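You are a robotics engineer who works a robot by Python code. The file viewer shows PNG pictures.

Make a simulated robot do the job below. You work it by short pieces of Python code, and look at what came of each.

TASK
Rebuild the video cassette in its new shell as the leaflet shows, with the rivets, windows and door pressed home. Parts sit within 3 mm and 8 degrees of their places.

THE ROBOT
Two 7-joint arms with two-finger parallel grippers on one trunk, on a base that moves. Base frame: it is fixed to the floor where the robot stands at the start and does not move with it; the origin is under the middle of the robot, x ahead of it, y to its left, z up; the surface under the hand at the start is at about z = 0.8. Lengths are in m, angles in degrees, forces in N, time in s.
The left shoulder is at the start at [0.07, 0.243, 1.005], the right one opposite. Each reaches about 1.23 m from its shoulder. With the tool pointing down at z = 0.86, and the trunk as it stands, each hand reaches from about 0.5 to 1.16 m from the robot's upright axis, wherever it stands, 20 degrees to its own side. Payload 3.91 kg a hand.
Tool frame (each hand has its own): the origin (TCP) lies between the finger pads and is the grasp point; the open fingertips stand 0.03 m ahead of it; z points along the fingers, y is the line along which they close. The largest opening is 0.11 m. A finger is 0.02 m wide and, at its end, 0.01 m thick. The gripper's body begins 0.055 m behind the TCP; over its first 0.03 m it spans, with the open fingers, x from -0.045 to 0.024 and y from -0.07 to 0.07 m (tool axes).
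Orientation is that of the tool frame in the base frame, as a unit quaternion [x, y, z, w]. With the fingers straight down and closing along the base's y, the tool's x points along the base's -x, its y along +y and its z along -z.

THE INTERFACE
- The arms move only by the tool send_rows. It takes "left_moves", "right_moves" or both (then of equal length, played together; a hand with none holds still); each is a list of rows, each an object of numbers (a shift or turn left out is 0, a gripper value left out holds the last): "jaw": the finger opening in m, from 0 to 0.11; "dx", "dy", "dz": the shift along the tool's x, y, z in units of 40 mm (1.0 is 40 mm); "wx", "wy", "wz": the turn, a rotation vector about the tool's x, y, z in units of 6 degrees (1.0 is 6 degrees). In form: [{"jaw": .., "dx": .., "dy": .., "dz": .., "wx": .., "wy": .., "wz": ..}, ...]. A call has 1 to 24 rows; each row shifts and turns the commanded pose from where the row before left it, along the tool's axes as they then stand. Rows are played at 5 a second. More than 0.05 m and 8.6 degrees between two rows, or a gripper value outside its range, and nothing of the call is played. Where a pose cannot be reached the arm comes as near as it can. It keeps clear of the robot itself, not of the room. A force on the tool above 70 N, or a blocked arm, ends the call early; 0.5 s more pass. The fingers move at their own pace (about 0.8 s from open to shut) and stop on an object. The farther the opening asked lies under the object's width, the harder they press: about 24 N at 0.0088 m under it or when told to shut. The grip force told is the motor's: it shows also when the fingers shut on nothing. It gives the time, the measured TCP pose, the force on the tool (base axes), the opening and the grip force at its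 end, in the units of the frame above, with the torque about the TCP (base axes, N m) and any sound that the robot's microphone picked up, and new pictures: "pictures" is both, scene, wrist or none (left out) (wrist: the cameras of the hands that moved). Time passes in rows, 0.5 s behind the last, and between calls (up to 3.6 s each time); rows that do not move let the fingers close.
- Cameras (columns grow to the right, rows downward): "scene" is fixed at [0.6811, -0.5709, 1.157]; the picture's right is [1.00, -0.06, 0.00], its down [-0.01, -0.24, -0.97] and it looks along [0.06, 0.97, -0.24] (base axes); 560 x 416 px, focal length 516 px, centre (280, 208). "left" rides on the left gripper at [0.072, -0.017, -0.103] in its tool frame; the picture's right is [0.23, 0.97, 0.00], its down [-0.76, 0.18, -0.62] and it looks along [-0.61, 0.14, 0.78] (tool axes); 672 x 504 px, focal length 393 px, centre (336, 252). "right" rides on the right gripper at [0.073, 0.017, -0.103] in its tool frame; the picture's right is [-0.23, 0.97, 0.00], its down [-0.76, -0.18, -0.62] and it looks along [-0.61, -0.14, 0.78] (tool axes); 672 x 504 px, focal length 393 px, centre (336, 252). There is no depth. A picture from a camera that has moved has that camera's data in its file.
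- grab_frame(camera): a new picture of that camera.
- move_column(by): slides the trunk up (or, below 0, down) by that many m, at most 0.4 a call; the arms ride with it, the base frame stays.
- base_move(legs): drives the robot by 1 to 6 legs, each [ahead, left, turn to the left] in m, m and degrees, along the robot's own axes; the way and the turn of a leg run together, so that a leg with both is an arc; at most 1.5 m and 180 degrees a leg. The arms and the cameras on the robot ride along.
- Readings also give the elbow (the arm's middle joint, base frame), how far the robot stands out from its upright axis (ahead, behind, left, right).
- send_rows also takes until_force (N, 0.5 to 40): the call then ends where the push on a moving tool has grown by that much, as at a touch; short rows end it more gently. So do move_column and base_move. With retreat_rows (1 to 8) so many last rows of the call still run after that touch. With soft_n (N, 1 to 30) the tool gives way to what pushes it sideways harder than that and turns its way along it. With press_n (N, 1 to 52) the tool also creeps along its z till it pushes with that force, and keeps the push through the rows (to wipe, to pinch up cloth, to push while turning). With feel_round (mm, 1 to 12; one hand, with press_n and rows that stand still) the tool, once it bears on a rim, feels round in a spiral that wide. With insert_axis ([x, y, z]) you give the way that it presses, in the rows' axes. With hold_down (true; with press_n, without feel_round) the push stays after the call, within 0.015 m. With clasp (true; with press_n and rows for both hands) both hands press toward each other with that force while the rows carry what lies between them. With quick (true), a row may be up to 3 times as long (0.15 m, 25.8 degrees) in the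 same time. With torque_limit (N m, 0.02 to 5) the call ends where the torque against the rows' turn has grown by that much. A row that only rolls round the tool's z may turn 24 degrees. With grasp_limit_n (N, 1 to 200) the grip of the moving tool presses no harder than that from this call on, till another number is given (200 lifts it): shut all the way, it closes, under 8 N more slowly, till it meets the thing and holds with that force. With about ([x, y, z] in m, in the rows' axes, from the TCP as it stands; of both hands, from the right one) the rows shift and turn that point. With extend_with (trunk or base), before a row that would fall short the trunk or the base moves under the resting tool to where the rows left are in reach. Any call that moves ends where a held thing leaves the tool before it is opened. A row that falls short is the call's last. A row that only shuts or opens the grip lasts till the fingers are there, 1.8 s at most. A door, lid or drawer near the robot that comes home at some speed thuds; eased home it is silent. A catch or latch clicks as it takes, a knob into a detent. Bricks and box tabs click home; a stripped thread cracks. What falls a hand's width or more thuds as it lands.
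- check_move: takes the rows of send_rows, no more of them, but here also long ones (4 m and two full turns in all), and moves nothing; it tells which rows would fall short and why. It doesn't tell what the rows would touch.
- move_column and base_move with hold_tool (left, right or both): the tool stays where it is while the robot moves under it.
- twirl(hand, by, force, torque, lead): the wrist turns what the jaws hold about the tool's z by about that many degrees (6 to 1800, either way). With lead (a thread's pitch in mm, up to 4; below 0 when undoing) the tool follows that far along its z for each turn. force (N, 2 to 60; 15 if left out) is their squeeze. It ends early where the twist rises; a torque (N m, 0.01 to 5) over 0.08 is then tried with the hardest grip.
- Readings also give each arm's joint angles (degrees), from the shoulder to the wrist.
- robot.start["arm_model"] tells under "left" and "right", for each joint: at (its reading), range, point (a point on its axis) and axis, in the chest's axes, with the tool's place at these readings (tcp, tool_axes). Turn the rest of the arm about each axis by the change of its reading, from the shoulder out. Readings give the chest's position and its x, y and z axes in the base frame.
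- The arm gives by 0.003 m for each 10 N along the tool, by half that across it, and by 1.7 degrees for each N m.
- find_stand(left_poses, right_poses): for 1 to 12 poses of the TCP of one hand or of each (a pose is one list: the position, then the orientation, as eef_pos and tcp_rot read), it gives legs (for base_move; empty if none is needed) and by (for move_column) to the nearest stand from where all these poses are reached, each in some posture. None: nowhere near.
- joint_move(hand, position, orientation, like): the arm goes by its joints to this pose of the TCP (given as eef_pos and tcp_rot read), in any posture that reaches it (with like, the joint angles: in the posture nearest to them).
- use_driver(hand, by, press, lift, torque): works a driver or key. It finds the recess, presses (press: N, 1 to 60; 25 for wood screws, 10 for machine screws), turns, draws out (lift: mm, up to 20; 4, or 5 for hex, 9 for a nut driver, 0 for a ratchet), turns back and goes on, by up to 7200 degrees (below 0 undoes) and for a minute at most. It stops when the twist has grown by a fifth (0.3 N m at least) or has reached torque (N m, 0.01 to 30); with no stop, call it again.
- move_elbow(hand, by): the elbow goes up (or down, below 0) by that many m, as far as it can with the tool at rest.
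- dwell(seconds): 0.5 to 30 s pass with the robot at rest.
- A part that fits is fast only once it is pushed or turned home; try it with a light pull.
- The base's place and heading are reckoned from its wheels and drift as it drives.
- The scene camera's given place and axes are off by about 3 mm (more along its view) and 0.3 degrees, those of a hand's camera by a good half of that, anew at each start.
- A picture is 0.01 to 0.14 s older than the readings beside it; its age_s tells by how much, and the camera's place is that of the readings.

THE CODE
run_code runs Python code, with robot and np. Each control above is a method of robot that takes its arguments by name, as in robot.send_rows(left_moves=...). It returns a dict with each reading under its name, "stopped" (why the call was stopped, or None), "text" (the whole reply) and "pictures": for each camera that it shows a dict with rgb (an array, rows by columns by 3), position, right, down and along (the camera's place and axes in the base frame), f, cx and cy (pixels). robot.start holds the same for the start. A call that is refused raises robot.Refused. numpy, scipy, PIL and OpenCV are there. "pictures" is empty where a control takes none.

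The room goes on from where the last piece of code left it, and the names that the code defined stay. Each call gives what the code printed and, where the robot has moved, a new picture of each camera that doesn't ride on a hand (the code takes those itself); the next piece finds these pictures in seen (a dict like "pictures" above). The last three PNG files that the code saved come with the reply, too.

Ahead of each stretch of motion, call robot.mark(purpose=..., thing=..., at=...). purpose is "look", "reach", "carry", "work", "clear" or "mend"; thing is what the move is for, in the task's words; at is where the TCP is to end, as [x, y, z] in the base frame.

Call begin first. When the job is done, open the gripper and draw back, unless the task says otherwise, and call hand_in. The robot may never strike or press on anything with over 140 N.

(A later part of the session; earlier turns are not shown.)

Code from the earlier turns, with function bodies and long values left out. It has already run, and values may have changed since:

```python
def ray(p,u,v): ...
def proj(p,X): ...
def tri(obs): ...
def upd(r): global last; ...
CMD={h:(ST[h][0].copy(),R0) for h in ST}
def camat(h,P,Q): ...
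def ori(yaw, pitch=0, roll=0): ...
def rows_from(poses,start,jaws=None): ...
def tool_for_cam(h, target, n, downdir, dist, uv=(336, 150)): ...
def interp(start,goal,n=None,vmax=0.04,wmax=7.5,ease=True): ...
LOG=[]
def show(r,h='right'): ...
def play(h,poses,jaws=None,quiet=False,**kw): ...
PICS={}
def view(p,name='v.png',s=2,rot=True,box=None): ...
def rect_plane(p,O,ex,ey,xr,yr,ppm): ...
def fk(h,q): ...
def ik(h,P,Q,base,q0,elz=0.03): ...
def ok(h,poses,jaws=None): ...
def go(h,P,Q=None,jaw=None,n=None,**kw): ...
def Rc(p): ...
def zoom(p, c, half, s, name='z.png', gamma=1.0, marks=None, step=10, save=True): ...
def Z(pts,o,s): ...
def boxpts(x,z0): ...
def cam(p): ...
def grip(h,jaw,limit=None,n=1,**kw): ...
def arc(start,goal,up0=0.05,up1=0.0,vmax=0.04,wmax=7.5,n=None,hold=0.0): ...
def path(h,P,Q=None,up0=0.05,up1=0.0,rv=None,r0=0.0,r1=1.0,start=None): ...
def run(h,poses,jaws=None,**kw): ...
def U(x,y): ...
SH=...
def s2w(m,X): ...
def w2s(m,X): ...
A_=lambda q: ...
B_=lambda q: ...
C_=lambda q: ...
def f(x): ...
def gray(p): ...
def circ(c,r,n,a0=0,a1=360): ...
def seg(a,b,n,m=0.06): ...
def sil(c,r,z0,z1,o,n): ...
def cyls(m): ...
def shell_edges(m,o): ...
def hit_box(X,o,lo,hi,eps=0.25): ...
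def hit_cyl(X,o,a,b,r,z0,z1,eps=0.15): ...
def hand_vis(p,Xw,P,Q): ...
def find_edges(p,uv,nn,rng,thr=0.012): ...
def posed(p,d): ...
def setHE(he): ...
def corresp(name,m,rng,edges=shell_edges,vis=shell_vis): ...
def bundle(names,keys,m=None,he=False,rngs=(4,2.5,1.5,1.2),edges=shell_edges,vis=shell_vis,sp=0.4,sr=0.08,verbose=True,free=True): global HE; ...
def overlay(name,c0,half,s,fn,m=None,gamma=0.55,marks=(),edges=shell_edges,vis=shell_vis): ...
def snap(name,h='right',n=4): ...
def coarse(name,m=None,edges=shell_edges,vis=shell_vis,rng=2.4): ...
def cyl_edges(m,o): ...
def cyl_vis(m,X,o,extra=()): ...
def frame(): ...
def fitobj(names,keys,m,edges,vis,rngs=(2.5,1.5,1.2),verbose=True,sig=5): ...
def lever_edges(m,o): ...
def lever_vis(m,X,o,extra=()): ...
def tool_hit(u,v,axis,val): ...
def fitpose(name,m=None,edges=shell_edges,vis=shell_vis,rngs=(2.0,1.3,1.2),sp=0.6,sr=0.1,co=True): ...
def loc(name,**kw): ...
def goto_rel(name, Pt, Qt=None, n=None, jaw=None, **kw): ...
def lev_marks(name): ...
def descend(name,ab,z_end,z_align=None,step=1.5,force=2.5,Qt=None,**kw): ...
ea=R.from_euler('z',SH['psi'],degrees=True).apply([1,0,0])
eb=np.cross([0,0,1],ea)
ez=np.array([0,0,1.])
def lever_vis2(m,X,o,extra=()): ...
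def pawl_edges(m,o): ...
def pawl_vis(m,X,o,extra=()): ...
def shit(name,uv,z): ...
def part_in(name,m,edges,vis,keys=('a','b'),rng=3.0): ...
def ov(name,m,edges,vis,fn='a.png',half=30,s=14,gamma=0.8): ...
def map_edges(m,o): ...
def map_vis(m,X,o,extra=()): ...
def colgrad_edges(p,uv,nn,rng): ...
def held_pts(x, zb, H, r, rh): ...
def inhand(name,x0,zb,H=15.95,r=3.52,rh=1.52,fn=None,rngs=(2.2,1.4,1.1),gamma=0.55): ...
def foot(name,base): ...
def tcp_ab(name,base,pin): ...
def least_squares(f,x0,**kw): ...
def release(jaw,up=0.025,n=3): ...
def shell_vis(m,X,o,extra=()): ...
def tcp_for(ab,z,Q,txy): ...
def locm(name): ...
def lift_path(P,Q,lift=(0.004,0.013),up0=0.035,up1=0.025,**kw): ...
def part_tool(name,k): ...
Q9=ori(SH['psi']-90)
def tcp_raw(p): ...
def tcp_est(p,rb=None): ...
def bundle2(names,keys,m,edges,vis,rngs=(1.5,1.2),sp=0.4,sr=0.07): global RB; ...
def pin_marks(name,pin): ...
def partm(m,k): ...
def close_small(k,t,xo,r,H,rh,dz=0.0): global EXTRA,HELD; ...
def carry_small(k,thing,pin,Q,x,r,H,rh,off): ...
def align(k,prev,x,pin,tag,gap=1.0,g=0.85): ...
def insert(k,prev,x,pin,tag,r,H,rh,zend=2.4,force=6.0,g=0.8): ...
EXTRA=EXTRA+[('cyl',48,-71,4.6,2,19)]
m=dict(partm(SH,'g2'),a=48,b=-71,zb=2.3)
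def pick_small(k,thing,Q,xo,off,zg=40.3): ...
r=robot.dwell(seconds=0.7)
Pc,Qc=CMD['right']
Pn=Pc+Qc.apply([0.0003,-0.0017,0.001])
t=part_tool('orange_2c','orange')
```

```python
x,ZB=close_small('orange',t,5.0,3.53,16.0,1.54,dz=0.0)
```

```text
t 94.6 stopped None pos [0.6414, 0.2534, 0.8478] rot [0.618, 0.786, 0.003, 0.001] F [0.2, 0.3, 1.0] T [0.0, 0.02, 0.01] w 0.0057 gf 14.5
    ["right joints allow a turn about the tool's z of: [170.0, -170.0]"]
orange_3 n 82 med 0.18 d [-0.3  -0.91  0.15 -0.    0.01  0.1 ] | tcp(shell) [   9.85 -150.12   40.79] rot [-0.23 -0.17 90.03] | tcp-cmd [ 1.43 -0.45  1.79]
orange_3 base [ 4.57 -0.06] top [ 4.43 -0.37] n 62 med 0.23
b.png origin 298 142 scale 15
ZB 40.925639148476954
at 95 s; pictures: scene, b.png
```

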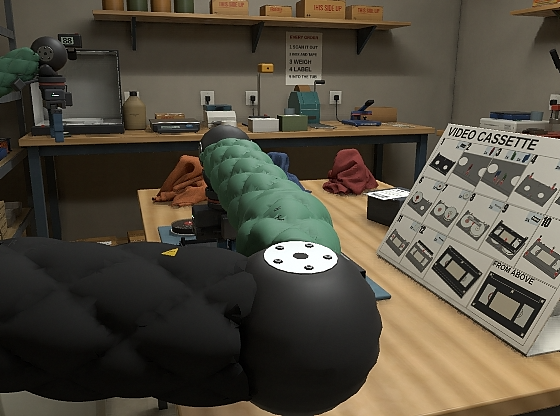

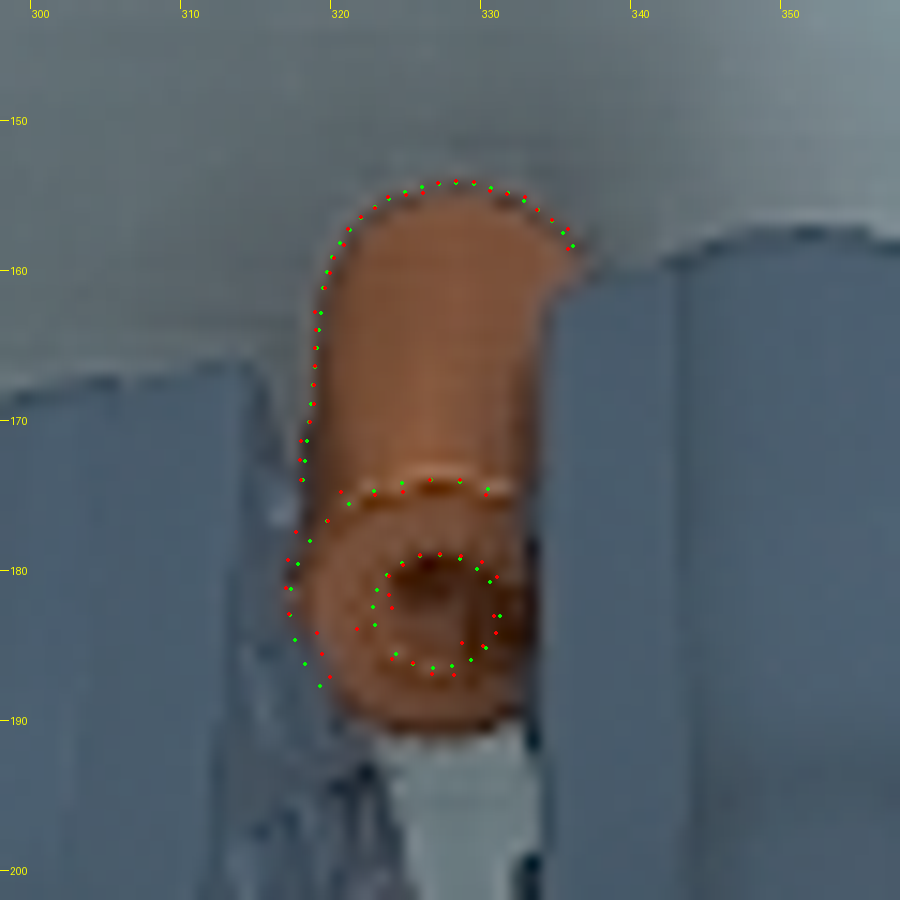

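```python
pin=(SH['Ao'],SH['Bo'])
x=carry_small('orange','orange roller',pin,Q9,x,3.53,16.0,1.54,off=(0.0,-0.8,1.6))
e=align('orange','orange_4',x,pin,'_5'); prev='orange_5'
if e>0.6: e=align('orange',prev,x,pin,'_5b',g=0.8,gap=0.3); prev='orange_5b'
if e<=0.6: res=insert('orange',prev,x,pin,'_6',3.53,16.0,1.54,zend=2.6,force=4,g=0.6)
```

```text
[2, 11, 31, 40, 41, 41, 38, 34, 19, 19]
orange_4 n 226 med 0.17 d [ 0.29 -1.22  0.57 -0.06 -0.    0.01] | tcp(shell) [50.06 48.16 60.59] rot [-0.17 -0.62 90.05] | tcp-cmd [-0.39 -0.16  0.26]
orange_4 base [ 4.32 -0.29] top [ 4.41 -0.27] n 62 med 0.14
c.png origin 298 142 scale 15
foot [50.1405 52.2751 19.6388] (50.21187237899278, 52.008025988328065)
orange_5 n 229 med 0.19 d [-0.47 -1.25  0.73 -0.05  0.01  0.06] | tcp(shell) [50.77 47.47 59.36] rot [-0.11 -0.57 90.07] | tcp-cmd [ 0.35 -0.45  1.7 ]
t 97.8 foot [50.8003 51.588  18.4136] err [ 0.59 -0.42]
orange_5b n 229 med 0.18 d [-1.34 -1.03  0.56 -0.07  0.02  0.04] | tcp(shell) [50.93 46.89 57.12] rot [-0.18 -0.5  90.06] | tcp-cmd [ 1.18 -1.19  1.59]
t 98.7 foot [50.9626 51.0691 16.177 ] err [ 0.75 -0.94]
at 99 s; pictures: scene, c.png
```

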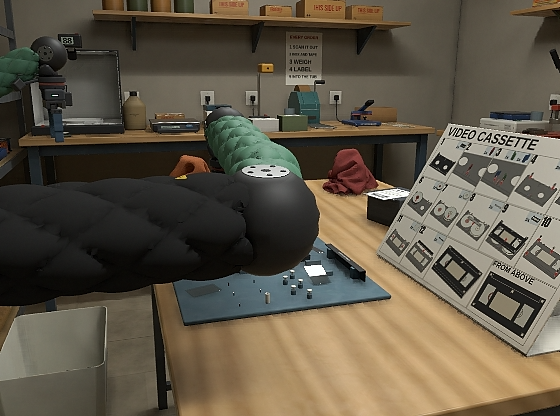

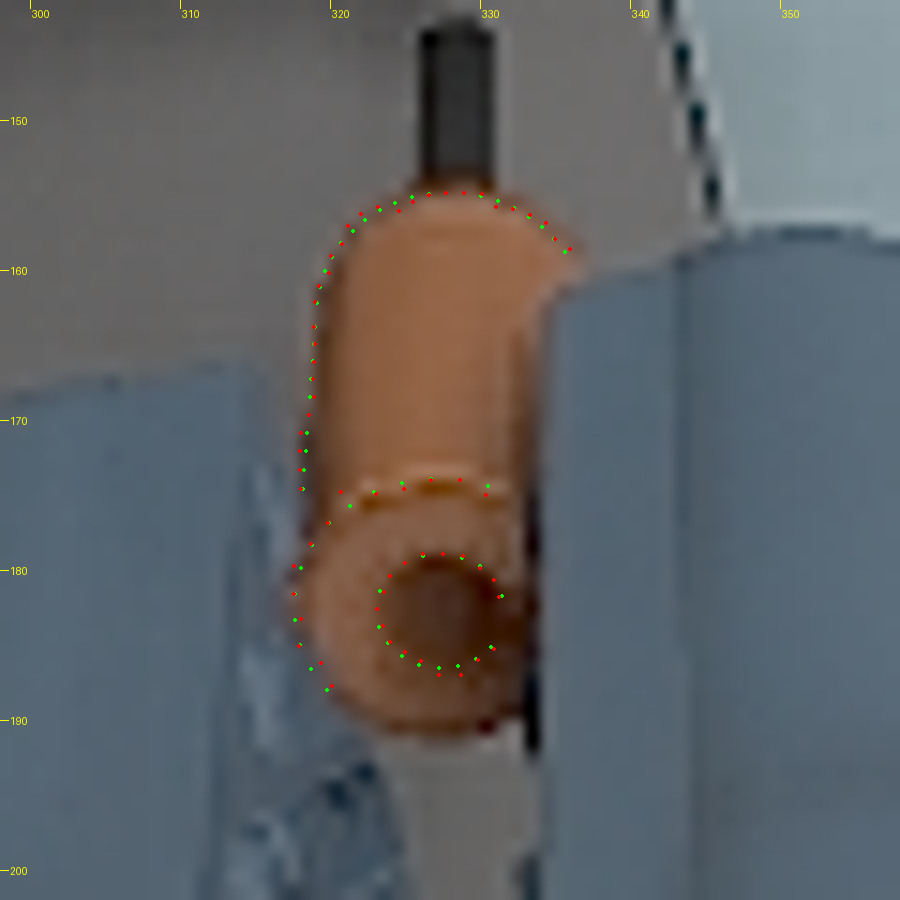

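```python
def servo(k,prev,x,pin,zf,tol=0.35,nmax=4,g=0.9):
    base=(x[0],x[1],ZB)
    for i in range(nmax):
        f_=foot(prev,base); e=f_[:2]-pin
        if np.linalg.norm(e)<=tol: return prev,True
        d=np.r_[-g*e,np.clip(zf-f_[2],-1.5,1.5) if abs(zf-f_[2])>0.5 else 0]
        Pn=CMD['right'][0]+(ea*d[0]+eb*d[1]+ez*d[2])/1000
        play('right',[(Pn,CMD['right'][1])],quiet=True)
        prev=f'{k}_s{len(PICS)}'; loc(prev,vis=shell_vis); print('t',last['time'],'foot',foot(prev,base),'err',(foot(prev,base)[:2]-pin).round(2),'F',last['right_ft_force'])
    return prev,np.linalg.norm(foot(prev,base)[:2]-pin)<=tol
prev,good=servo('orange','orange_5b',x,pin,16.2)
if good: res=insert('orange',prev,x,pin,'_6',3.53,16.0,1.54,zend=2.6,force=4,g=0.5)
```

```text
orange_s63 n 229 med 0.19 d [-0.33 -0.84  0.58 -0.06 -0.02 -0.04] | tcp(shell) [50.23 47.55 57.02] rot [-0.09 -0.56 90.05] | tcp-cmd [ 1.2  -1.38  1.49]
t 99.4 foot [50.2398 51.6556 16.0729] err [ 0.03 -0.35] F [0.4, 0.4, -0.1]
orange_s64 n 220 med 0.18 d [-0.64 -0.72  0.58 -0.05 -0.   -0.02] | tcp(shell) [49.92 47.8  56.97] rot [-0.15 -0.61 90.03] | tcp-cmd [ 0.94 -1.51  1.44]
t 99.6 foot [49.9792 51.9155 16.025 ] err [-0.23 -0.09] F [-0.2, -1.1, -0.3]
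t 101.0 stopped stopped in row 4 (right hand): the force on the tool changed by as much as was asked; the commanded pose now lies on the row's line, as far along as the tool got pos [0.6344, 0.4566, 0.8628] rot [0.617, 0.787, 0.002, 0.005] F [-0.6, -0.9, -0.2] T [0.0, 0.01, 0.02] w 0.0057 gf 14.9
    ["right joints allow a turn about the tool's z of: [170.0, -160.0]", "stopped in row 4 (right hand): the force on the tool changed by as much as was asked; the commanded pose now lies on the row's line, as far along as the tool got"]
orange_6 n 222 med 0.17 d [-0.27 -1.47  0.95 -0.09  0.02  0.02] | tcp(shell) [50.26 48.29 56.01] rot [ 0.04 -0.61 90.04] | tcp-cmd [-0.18 -1.04  0.81]
foot [50.2311 52.3127 15.0547] pin (50.21187237899278, 52.008025988328065)
orange_6 base [ 4.23 -0.35] top [ 4.42 -0.22] n 60 med 0.18
b.png origin 298 142 scale 15
at 101 s; pictures: scene, b.png
```

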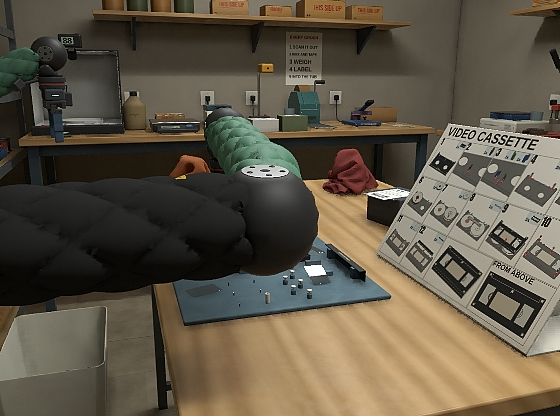

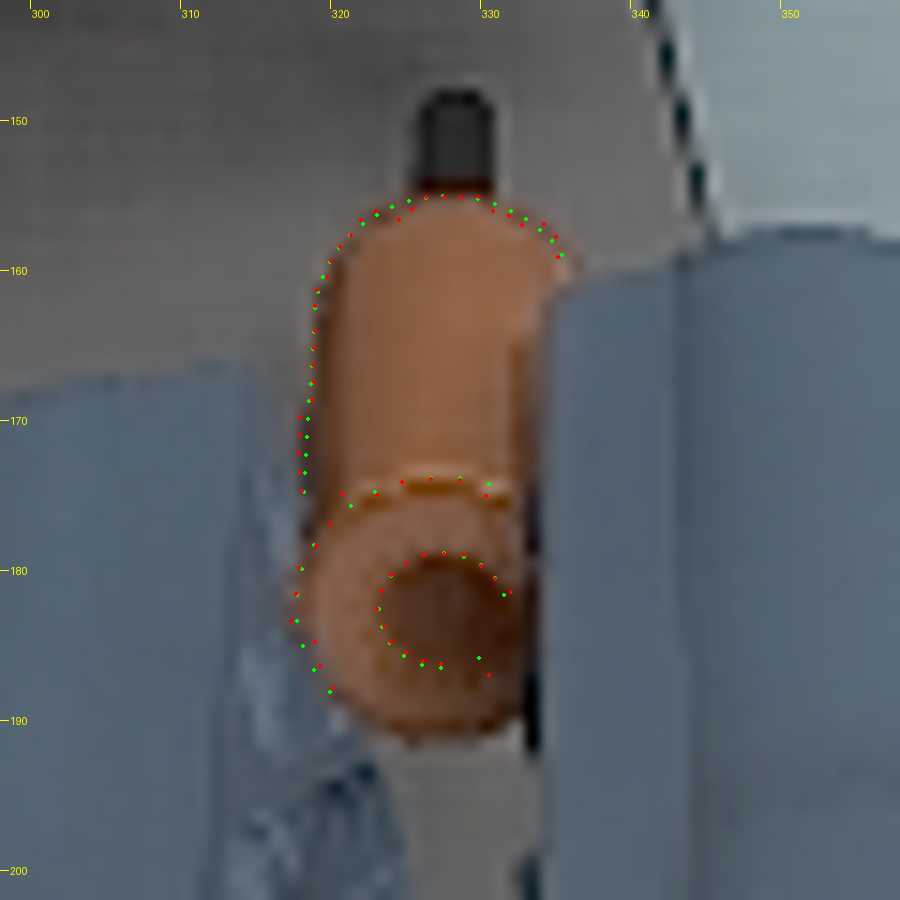

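```python
cur=w2s(SH,PICS['orange_6']['pose'][0])[0]
res=descend('orange_6',(cur[0]-0.15,cur[1]-0.65),2.6+ZB,z_align=cur[2]+0.1,step=1.4,force=5)
loc('orange_7',vis=shell_vis); print('foot',foot('orange_7',(x[0],x[1],ZB)),'pin',pin)
inhand('orange_7',x,ZB,r=3.53,rh=1.54,H=16,fn='b.png',gamma=0.6)
```

```text
t 103.2 stopped None pos [0.6327, 0.4567, 0.8512] rot [0.617, 0.787, 0.003, 0.005] F [1.6, -0.6, 0.6] T [-0.04, -0.01, 0.03] w 0.0057 gf 14.9
    ["right joints allow a turn about the tool's z of: [180.0, -160.0]"]
orange_7 n 210 med 0.18 d [ 1.11 -1.52  0.64 -0.06 -0.01 -0.1 ] | tcp(shell) [50.05 48.14 44.67] rot [-0.16 -0.7  90.16] | tcp-cmd [-0.35 -0.56  1.95]
foot [50.1672 52.2161  3.7138] pin (50.21187237899278, 52.008025988328065)
orange_7 base [ 4.03 -0.15] top [ 4.43 -0.24] n 58 med 0.18
b.png origin 298 142 scale 15
at 103 s; pictures: scene, b.png
```

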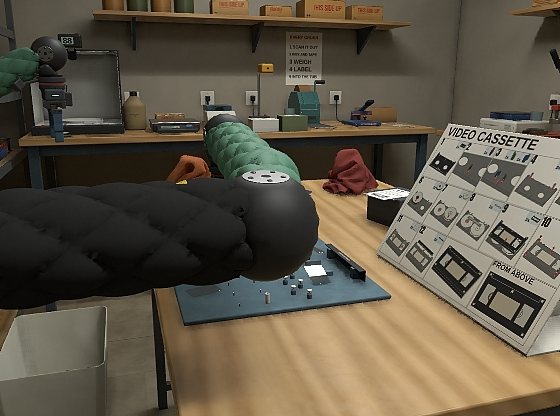

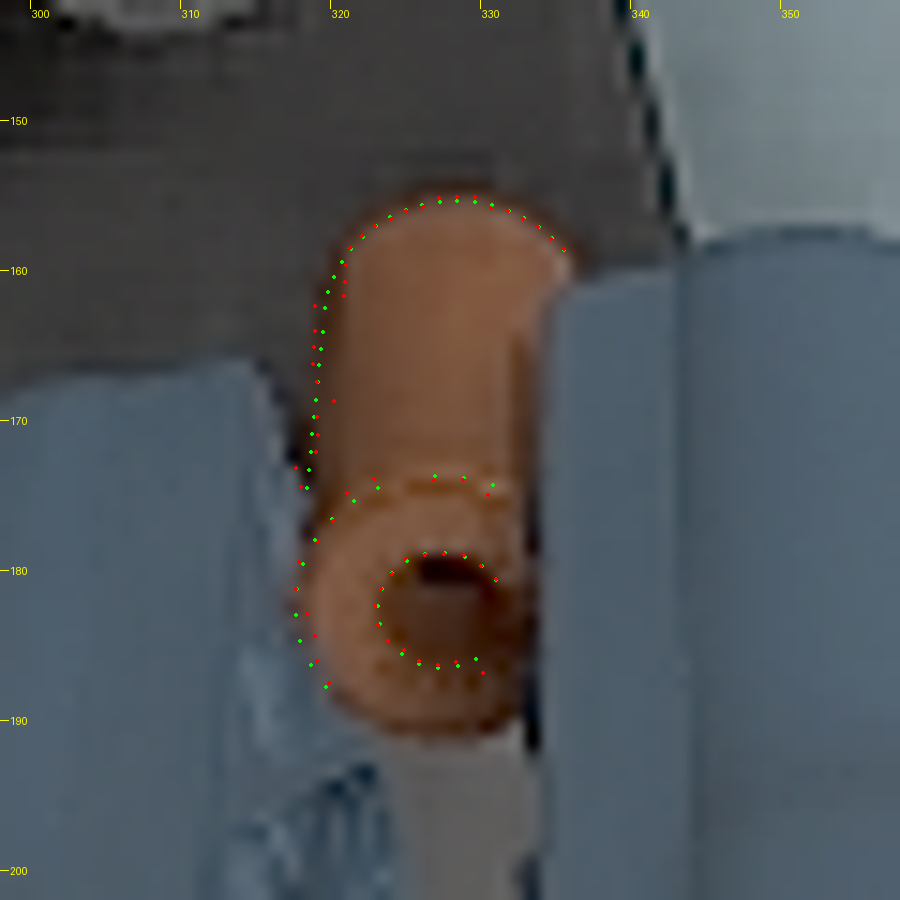

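```python
robot.mark(purpose='clear',thing='orange roller',at=(CMD['right'][0]+ez*0.016).tolist())
r=release(0.015,0.016,n=2)
HELD=[]; EXTRA=EXTRA+[('cyl',50.2,52,4.4,2,19)]
loc('or_10',vis=shell_vis)
m=dict(partm(SH,'orange'),a=50.2,b=52,zb=2.3); fitobj(['or_10'],['a','b'],m,cyl_edges,cyl_vis); ov('or_10',m,cyl_edges,cyl_vis,'c.png',gamma=0.6)
for uv in [(1053,268),(937,399),(1038,469),(940,563)]: print(shit('g1_2',np.array(uv)/2,16))
for uv in [(227,152),(350,149)]: print(shit('bl1',(672-uv[0]/2,340-uv[1]/2),16))
zoom(PICS['g1_2'],(520,128),28,16,'a.png',gamma=0.8,step=5)
zoom(PICS['g2_1'],(500,140),(120,110),5,'b.png',gamma=0.8,step=20)
```

```text
t 104.7 stopped None pos [0.6347, 0.4542, 0.8671] rot [0.617, 0.787, 0.002, 0.006] F [-0.1, 0.2, -0.5] T [0.0, 0.01, -0.04] w 0.0147 gf 0.0
    ["right joints allow a turn about the tool's z of: [170.0, -160.0]"]
or_10 n 253 med 0.17 d [-0.24 -0.03 -0.53  0.01  0.04 -0.02] | tcp(shell) [50.19 47.89 59.32] rot [-0.07 -0.7  90.12] | tcp-cmd [-0.15 -0.77  0.6 ]
{'a': 50.3, 'b': 52.41} [(75, np.float64(0.3))]
c.png origin 298 123 scale 14
[ 124.2249 -143.2783   16.    ]
[ 104.6302 -164.7838   16.    ]
[ 124.0841 -186.0907   16.    ]
[ 104.333  -207.8044   16.    ]
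[ 121.5252 -145.5589   16.    ]
[ 101.5419 -166.8503   16.    ]
a.png origin 492 100 scale 16
b.png origin 380 30 scale 5
at 105 s; pictures: scene, c.png, a.png, b.png
```

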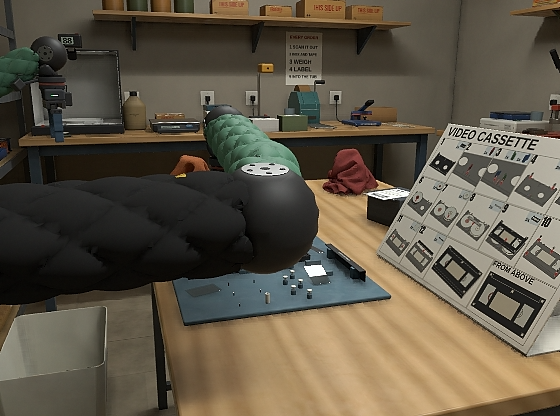

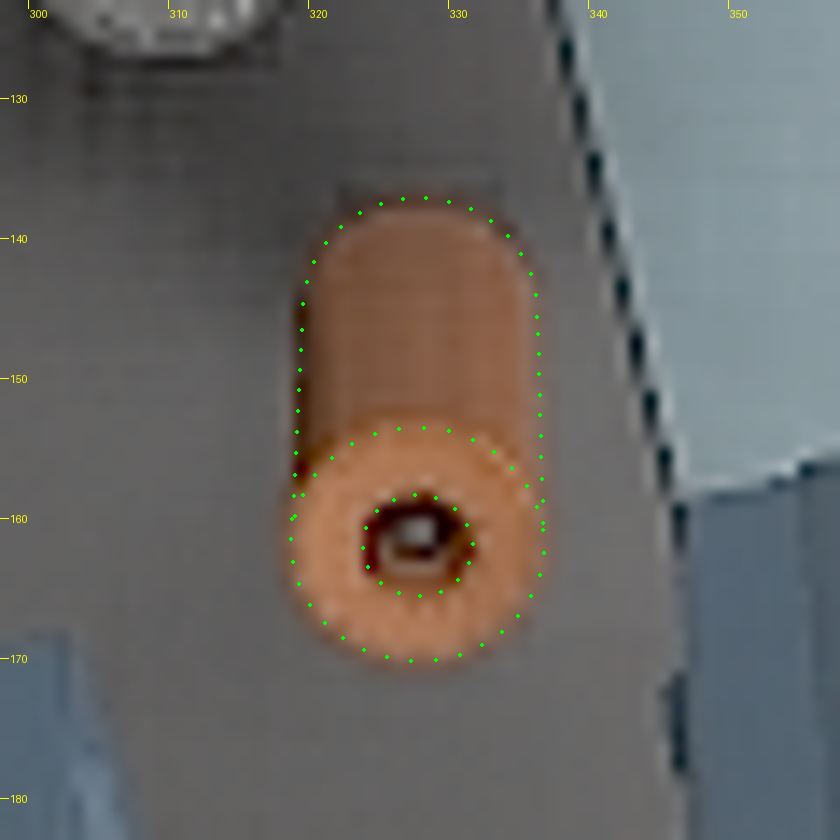

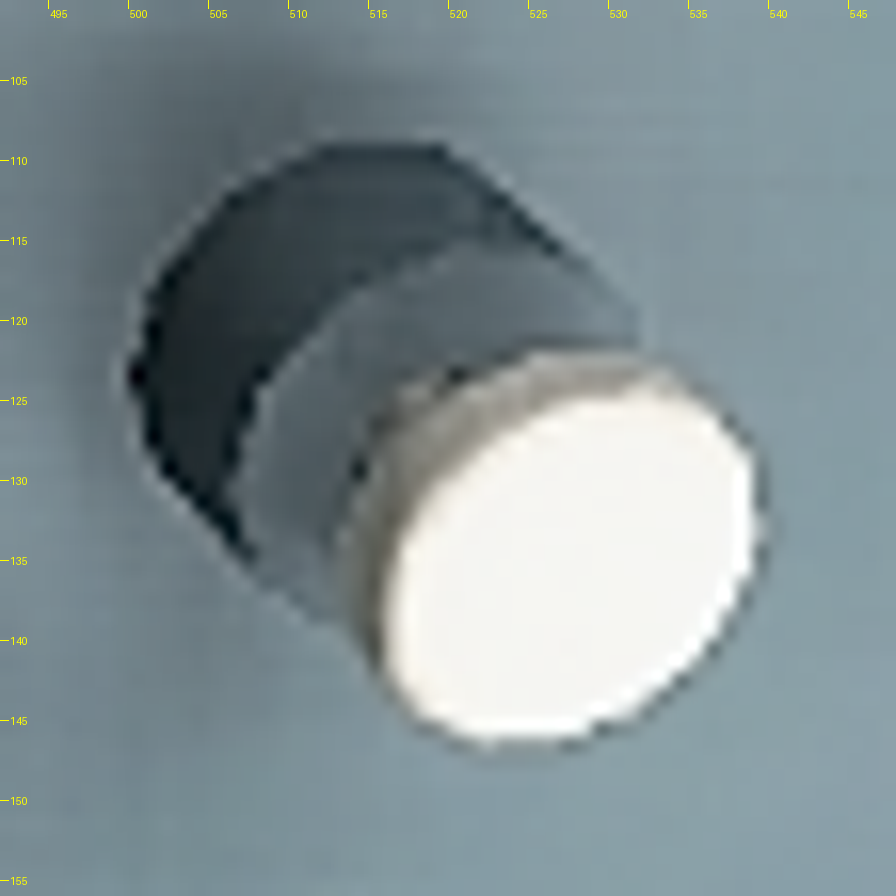

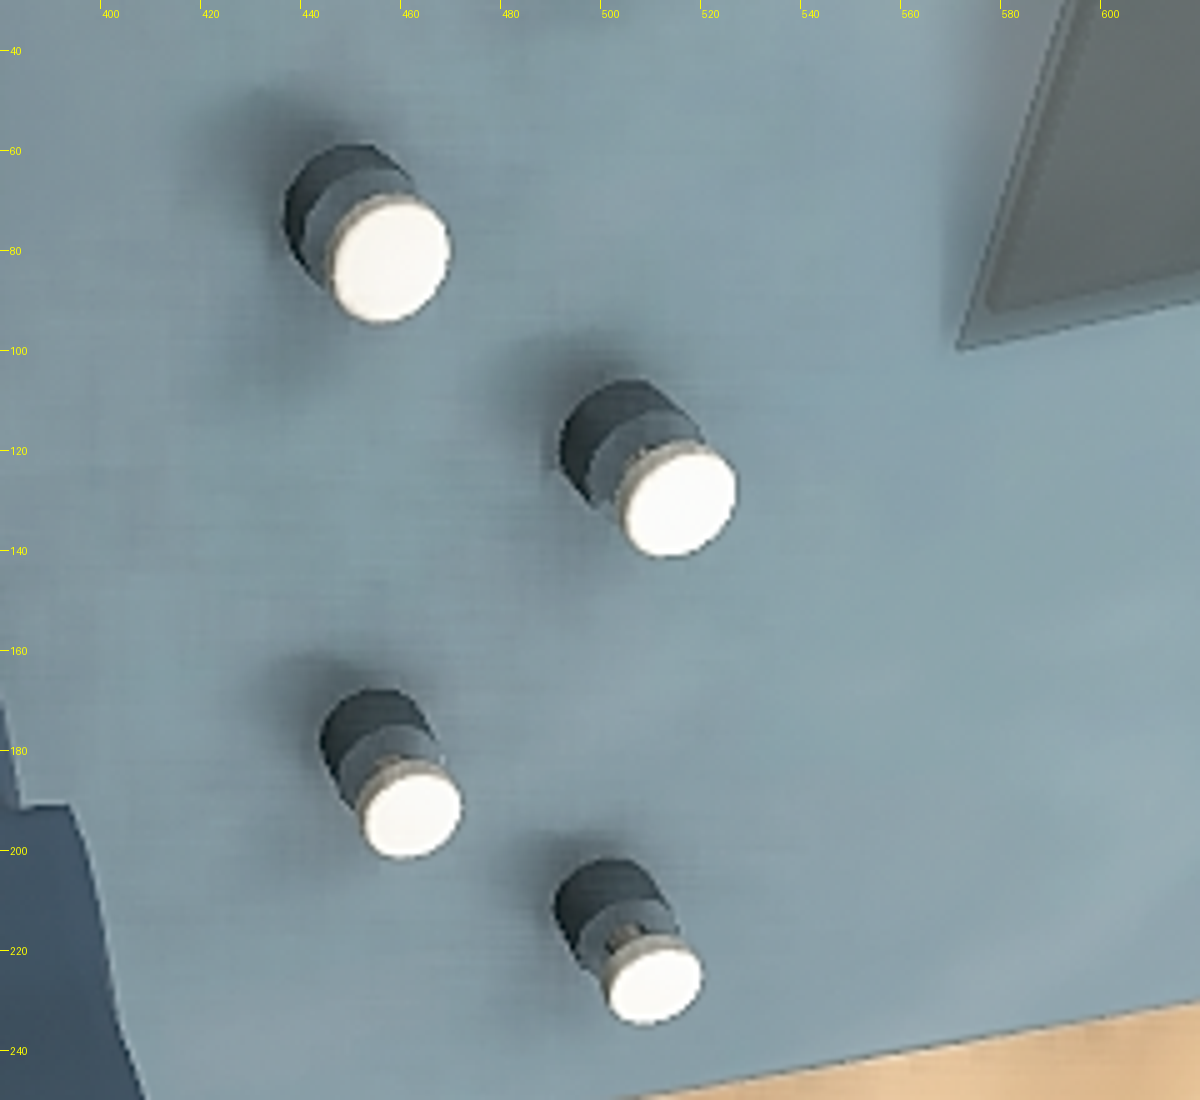

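```python
G=lambda q:Z(q,(380,30),5)
obsR={'r1':[('g1_2',Z((567,567),(492,100),16)),('bl1',(672-227/2,340-150/2))],
'r2':[('g1_2',(937/2,399/2)),('bl1',(672-350/2,340-147/2)),('g2_1',G((391,262)))],
'r3':[('g1_2',(1038/2,471/2)),('g2_1',G((679,503)))],'r4':[('g2_1',G((412,815)))],'r5':[('g2_1',G((655,986)))]}
for k,o in obsR.items():
    if len(o)>1:
        X,res=tri([(cam(PICS[n]),*uv) for n,uv in o]); X=w2s(SH,X)[0]; print(k,X,res)
    X=shit(o[0][0],o[0][1],15.0); print('  at15',X); SH[k+'_a'],SH[k+'_b']=X[:2]
RIV=['r1','r2','r3','r4','r5']
SH.update(vr=4.0,vH=15.0,vt=2.0,sr=4.3,sH=8.0)
def rivet_edges(m,k,o):
    c=(m[k+'_a'],m[k+'_b']); zb=m['pzb']
    E=[circ(c+(m['vH'],),m['vr'],32),circ(c+(m['vH']-m['vt'],),m['vr'],24),circ(c+(zb,),m['sr'],24),circ(c+(m['sH'],),m['sr'],24)]+sil(c,m['sr'],zb,m['sH'],o,5)
    return np.vstack([e[0] for e in E]),np.vstack([e[1] for e in E])
_me,_mv=map_edges,map_vis
def map_edges(m,o):
    E=[_me(m,o)]+[rivet_edges(m,k,o) for k in RIV]
    return np.vstack([e[0] for e in E]),np.vstack([e[1] for e in E])
def map_vis(m,X,o,extra=()):
    n=len(X)-114*5; v=[_mv(m,X[:n],o,extra)]; ab=[e[1] for e in extra if e[0]=='absent']
    for i,k in enumerate(RIV):
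        x=X[n+114*i:n+114*i+114]; a,b=m[k+'_a'],m[k+'_b']; head=np.arange(114)<56
        h=hit_cyl(x,o,a,b,m['sr'],m['pzb'],m['sH'],0.05)
        if k in ab: h|=head
        else: h|=np.where(head,hit_cyl(x,o,a,b,m['vr'],m['vH']-m['vt'],m['vH'],0.05),hit_cyl(x,o,a,b,m['vr']+0.7,m['vH']-m['vt']-0.7,m['vH'],0)|hit_cyl(x,o,a,b,2.0,m['sH'],m['vH'],0))
        v.append(~h)
    return np.concatenate(v)
overlay('g2_1',(500,140),(120,110),5,'b.png',gamma=0.8,edges=map_edges,vis=map_vis)
```

```text
r1 [ 126.2165 -145.9777   12.2196] [array([0.3, 0.4]), array([ 0.1, -0.4])]
  at15 [ 124.9716 -144.3806   15.    ]
r2 [ 105.6931 -167.6972   12.0628] [array([0.2, 0.5]), array([ 0.3, -0.7]), array([0.3, 0.4])]
  at15 [ 104.8789 -165.456    15.    ]
r3 [ 125.5338 -189.5039   12.5739] [array([ 0.1, -0. ]), array([-0.1,  0. ])]
  at15 [ 124.513  -187.4514   15.    ]
  at15 [ 104.9231 -210.3303   15.    ]
  at15 [ 124.7964 -232.2899   15.    ]
b.png origin 380 30 scale 5
at 105 s; pictures: b.png
```

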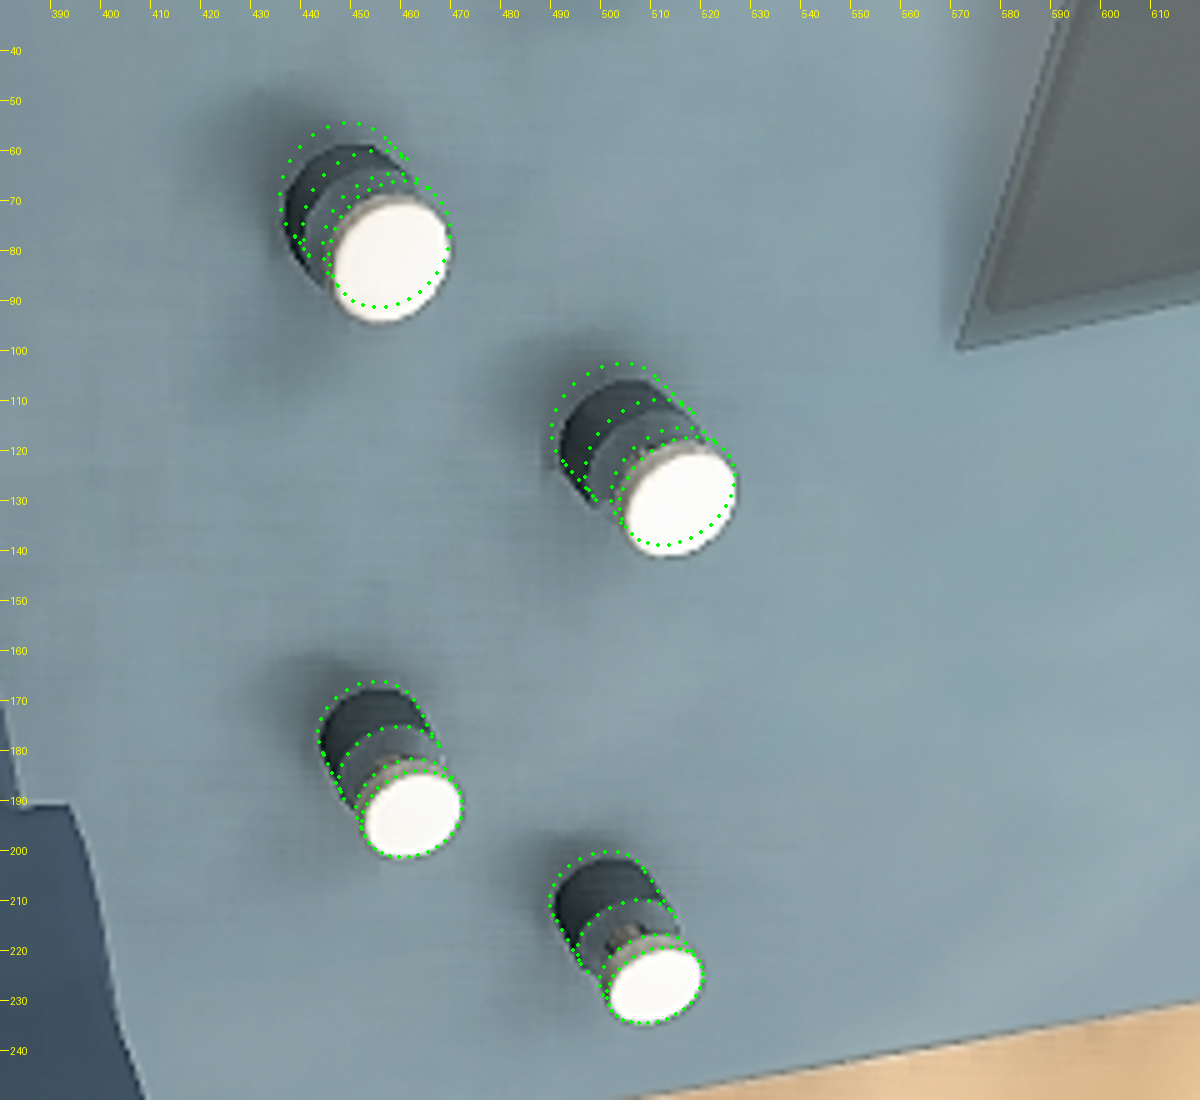

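```python
for k,(a,b) in zip(RIV,[(125.2,-145),(105.1,-166.8),(125.2,-189),(105.1,-210.9),(125.2,-233)]): SH[k+'_a'],SH[k+'_b']=a,b
SH.update(vH=14.0,vr=3.95,sH=7.5,sr=4.2,vt=1.8)
NR=['bl1','bl2','g1_1','g1_2','g1_3','g2_1','g2_2','g2_3','orange_1','orange_2','orange_3']
for n in NR: fitpose(n,edges=map_edges,vis=map_vis)
bundle2(NR+['sh1'],[k+s for k in RIV for s in('_a','_b')]+['vr','vH','vt','sr','sH','gH','gr'],SH,map_edges,map_vis,rngs=(2.0,1.5,1.2))
overlay('g1_2',(336,160),(336,160),2,'a.png',edges=map_edges,vis=map_vis,gamma=0.8)
overlay('g2_1',(500,140),(120,110),5,'b.png',gamma=0.8,edges=map_edges,vis=map_vis)
```

```text
bl1 n 482 med 0.22 d [ 0.47  0.6  -0.44  0.03 -0.12  0.22] | tcp(shell) [  11.   -187.97   57.09] rot [-0.15 -0.13 31.72] | tcp-cmd [-0.13 -0.   -0.98]
bl2 n 262 med 0.22 d [ 0.21  0.16  0.37  0.03 -0.01 -0.08] | tcp(shell) [   9.06 -187.63   41.88] rot [-0.03 -0.05 32.02] | tcp-cmd [-1.23 -0.15  0.99]
g1_1 n 579 med 0.35 d [-0.6   0.73 -0.45  0.14  0.24 -0.17] | tcp(shell) [  56.45 -150.56   54.18] rot [-0.2   0.27 90.18] | tcp-cmd [1.73 0.14 1.41]
g1_2 n 508 med 0.35 d [-0.04 -0.35  0.93  0.08  0.07 -0.03] | tcp(shell) [  54.96 -149.7    41.8 ] rot [-0.19 -0.09 90.05] | tcp-cmd [1.45 0.59 2.14]
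g1_3 n 403 med 0.36 d [ 0.61 -0.62 -0.79  0.08 -0.05 -0.06] | tcp(shell) [  54.65 -149.69   39.52] rot [-0.01 -0.14 90.17] | tcp-cmd [1.14 0.53 0.86]
g2_1 n 472 med 0.36 d [ 0.42 -0.05  0.28  0.03 -0.01  0.11] | tcp(shell) [  54.98 -191.15   52.63] rot [ 0.03  0.08 90.04] | tcp-cmd [ 0.6  -2.46  0.43]
g2_2 n 491 med 0.33 d [ 0.03 -1.08  1.1   0.05  0.01  0.1 ] | tcp(shell) [  56.02 -188.8    41.38] rot [ 0.    0.1  90.09] | tcp-cmd [ 1.47 -2.06  1.78]
g2_3 n 422 med 0.38 d [ 0.52 -1.2   0.69 -0.   -0.03  0.05] | tcp(shell) [  54.76 -188.38   40.02] rot [-0.2   0.24 90.09] | tcp-cmd [ 0.67 -1.82  0.92]
orange_1 n 426 med 0.37 d [-0.49  0.26 -0.18  0.12  0.07  0.01] | tcp(shell) [   9.17 -149.01   54.62] rot [-0.19 -0.28 90.05] | tcp-cmd [-0.93  0.16  2.22]
orange_2 n 353 med 0.4 d [ 0.58 -0.83  0.17 -0.04 -0.05  0.08] | tcp(shell) [  12.87 -150.58   41.89] rot [-0.08 -0.39 89.92] | tcp-cmd [ 1.78 -0.54  1.89]
orange_3 n 281 med 0.36 d [ 0.68 -0.7  -0.6  -0.01  0.04  0.14] | tcp(shell) [  10.86 -150.15   40.03] rot [-0.21 -0.15 89.99] | tcp-cmd [ 2.42 -0.24  1.03]
bl1 (493, np.float64(0.19)) d [ 0.12  0.76 -0.45 -0.01 -0.17  0.18] tcp-cmd [-0.09 -0.03 -0.9 ]
bl2 (263, np.float64(0.2)) d [-0.12  0.31  0.29  0.01 -0.05 -0.12] tcp-cmd [-1.17 -0.19  0.99]
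g1_1 (587, np.float64(0.18)) d [-0.79  1.03 -0.64  0.08  0.14 -0.2 ] tcp-cmd [1.59 0.   1.32]
g1_2 (524, np.float64(0.18)) d [-0.16 -0.02  0.76  0.04  0.02 -0.05] tcp-cmd [1.38 0.49 2.07]
g1_3 (425, np.float64(0.16)) d [ 0.48 -0.27 -0.93  0.04 -0.1  -0.11] tcp-cmd [1.07 0.44 0.81]
g2_1 (482, np.float64(0.14)) d [ 0.37  0.27  0.22  0.02 -0.03  0.02] tcp-cmd [ 0.6  -2.57  0.46]
g2_2 (508, np.float64(0.13)) d [-0.05 -0.76  0.98 -0.01 -0.02  0.02] tcp-cmd [ 1.43 -2.17  1.76]
g2_3 (434, np.float64(0.14)) d [ 0.43 -0.85  0.6  -0.07 -0.07  0.01] tcp-cmd [ 0.63 -1.9   0.93]
orange_1 (448, np.float64(0.14)) d [-0.6   0.56 -0.35  0.03  0.03 -0.06] tcp-cmd [-0.98  0.02  2.15]
orange_2 (423, np.float64(0.2)) d [ 0.02 -0.45  0.83  0.07 -0.01  0.14] tcp-cmd [ 1.28 -0.59  2.63]
orange_3 (334, np.float64(0.17)) d [ 0.07 -0.3   0.16  0.06  0.09  0.22] tcp-cmd [ 1.85 -0.28  1.89]
sh1 (1023, np.float64(0.15)) d [-0.34 -0.63  0.06 -0.08 -0.06 -0.04] tcp-cmd [ 0.86 -0.28  1.43]
{'r1_a': 125.25, 'r1_b': -145.06, 'r2_a': 105.19, 'r2_b': -167.12, 'r3_a': 125.29, 'r3_b': -189.17, 'r4_a': 105.23, 'r4_b': -211.23, 'r5_a': 125.26, 'r5_b': -233.28, 'vr': 3.81, 'vH': 13.99, 'vt': 2.46, 'sr': 4.46, 'sH': 6.71, 'gH': 15.49, 'gr': 3.79}
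RB [ 0.52  0.29 -0.09  0.03  0.09  0.18]
a.png origin 0 0 scale 2
b.png origin 380 30 scale 5
at 105 s; pictures: a.png, b.png
```

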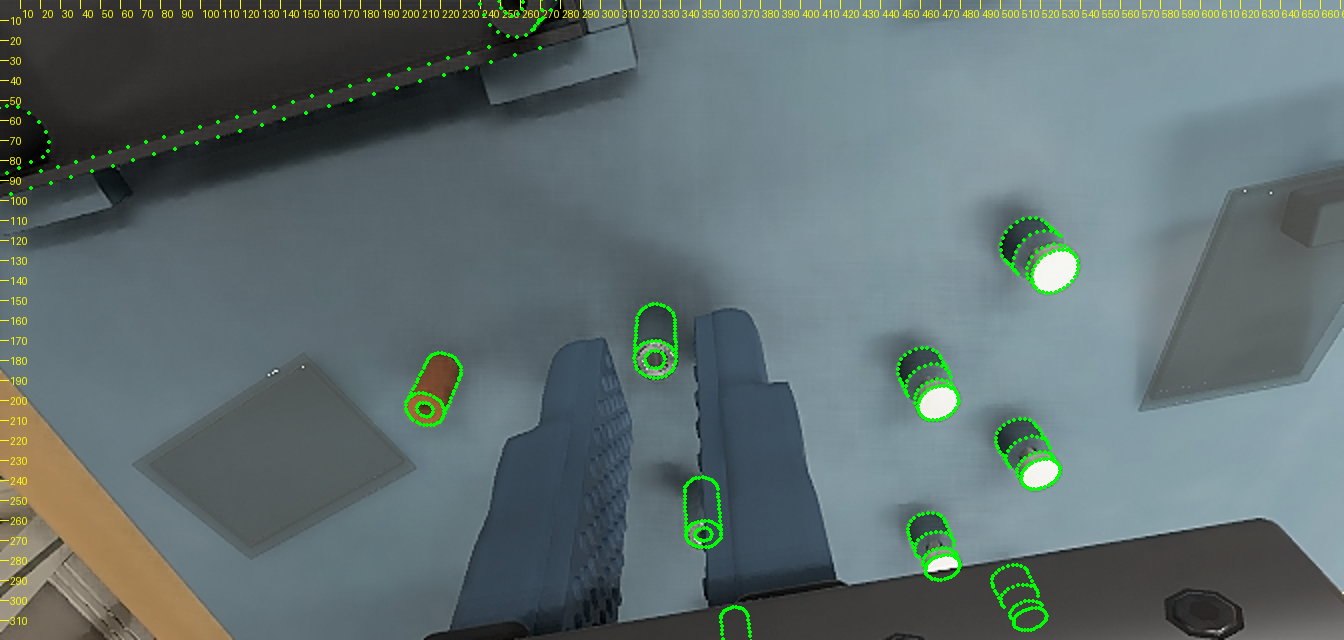

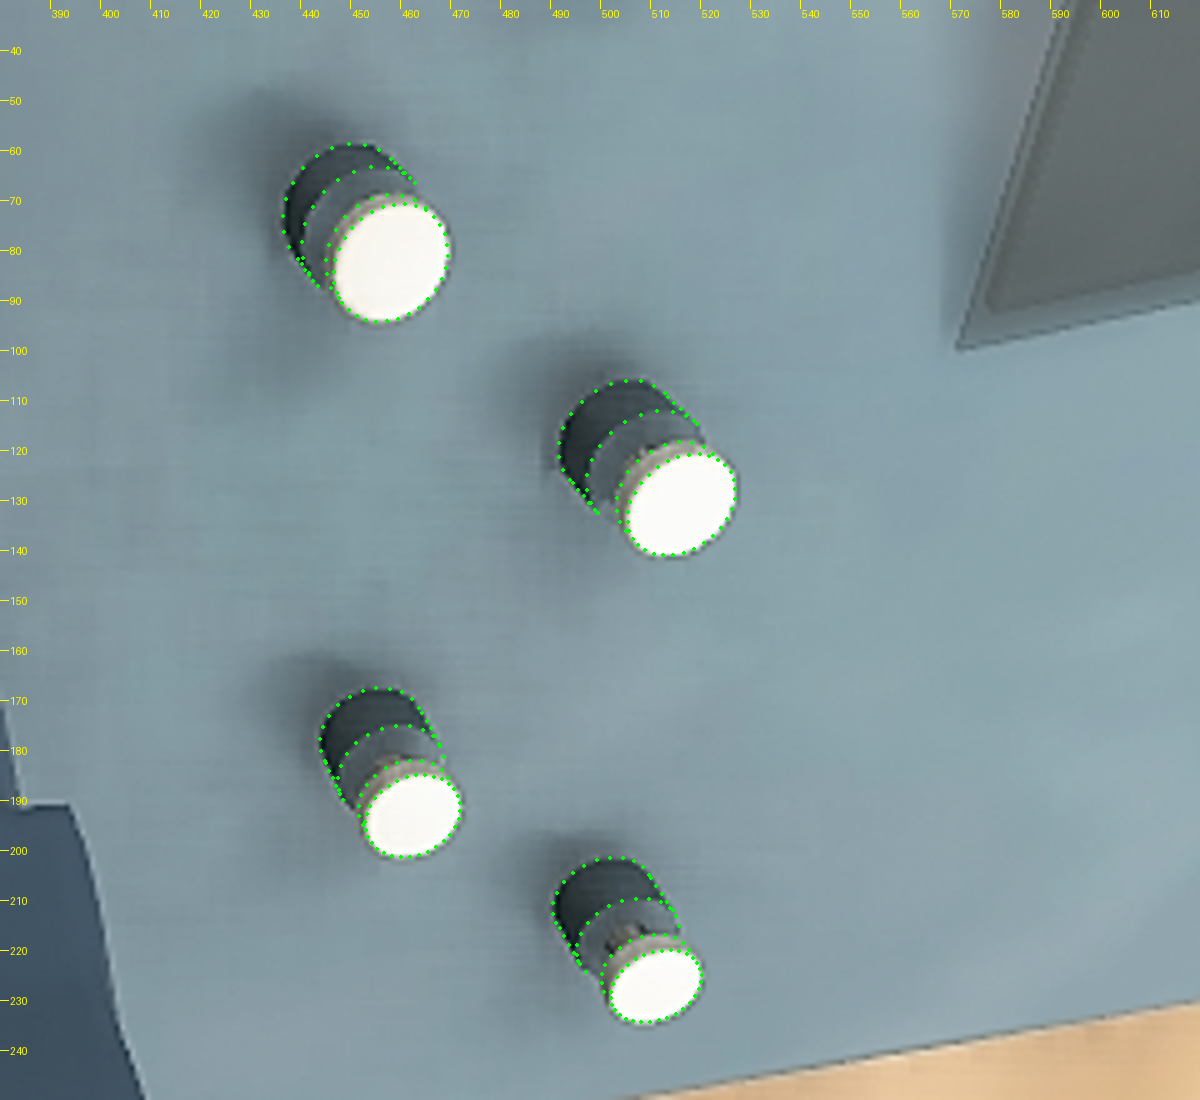

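```python
t=pick_small('white','white roller',Q9,2.8,off=(0.6,-0.9,1.2),zg=39.8)
```

```text
white_1 n 247 med 0.2 d [ 0.62  0.54  1.42  0.07 -0.06 -0.06] | tcp(shell) [  54.81 -233.32   51.32] rot [-0.03  0.37 90.08] | tcp-cmd [ 0.17 -0.5  -0.48]
in tool [ 2.0754  0.2542 51.7831]
white_2 n 254 med 0.2 d [ 0.24 -0.61  1.13  0.06 -0.07 -0.13] | tcp(shell) [  54.53 -233.3    39.5 ] rot [-0.08  0.33 90.16] | tcp-cmd [-0.52 -0.14  0.3 ]
in tool [ 2.1031  0.4426 39.9585]
a.png origin 296 140 scale 13
at 108 s; pictures: scene, a.png
```

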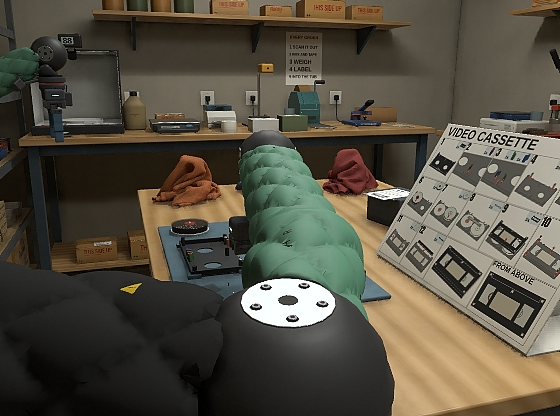

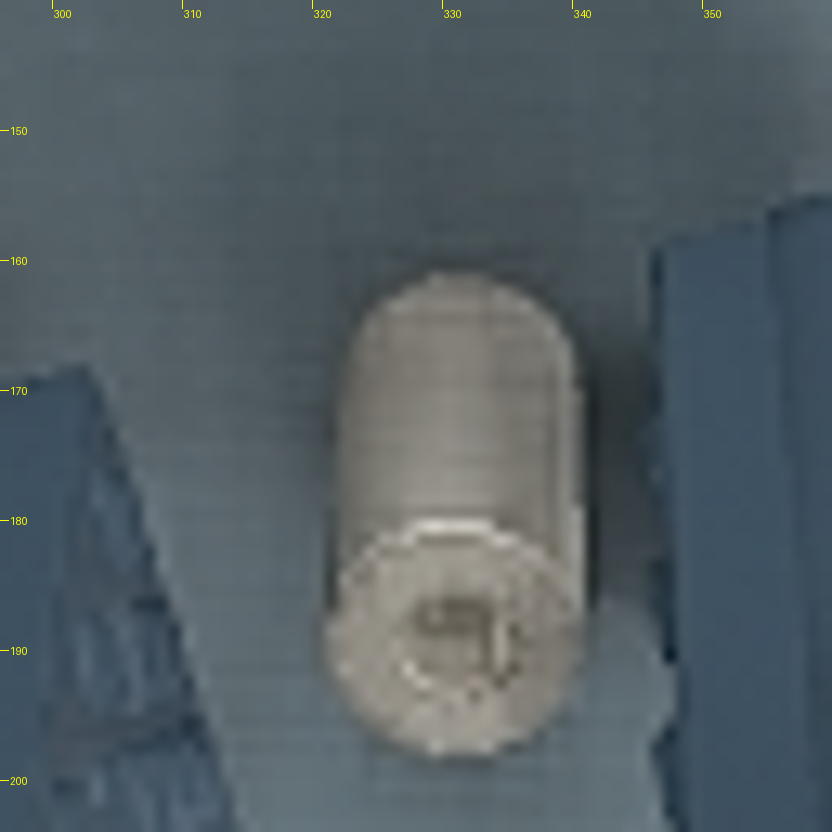

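```python
x,ZB=close_small('white',t,2.5,3.53,16.0,1.54,dz=0.0)
pin=(SH['Ao'],-SH['Bo'])
assert 0.004<last['right_grip_width']<0.008
x=carry_small('white','white roller',pin,Q9,x,3.53,16.0,1.54,off=(0.3,-0.6,0.8))
```

```text
t 109.2 stopped None pos [0.7044, 0.1824, 0.8456] rot [0.618, 0.786, 0.001, -0.003] F [0.6, 1.9, 0.8] T [0.03, -0.01, 0.02] w 0.0056 gf 14.7
    ["right joints allow a turn about the tool's z of: [180.0, -160.0]"]
white_3 n 192 med 0.13 d [ 0.31  0.22  0.83  0.03 -0.    0.02] | tcp(shell) [  54.92 -233.73   38.93] rot [-0.25  0.54 90.07] | tcp-cmd [-0.51 -0.58 -0.27]
white_3 base [ 1.5  -0.41] top [1.8  0.02] n 49 med 0.24
b.png origin 300 151 scale 15
ZB 38.79827654801187
[4, 13, 35, 42, 43, 40, 35, 20, 20]
white_4 n 213 med 0.19 d [-0.16 -1.21  0.16 -0.08 -0.   -0.16] | tcp(shell) [ 48.1  -54.53  59.79] rot [-0.14  0.44 90.15] | tcp-cmd [-1.91 -2.18  0.79]
white_4 base [ 1.55 -0.11] top [ 1.75 -0.22] n 47 med 0.19
c.png origin 300 151 scale 15
foot [ 47.8681 -52.7309  21.0059] (50.21187237899278, -52.008025988328065)
at 111 s; pictures: scene, b.png, c.png
```

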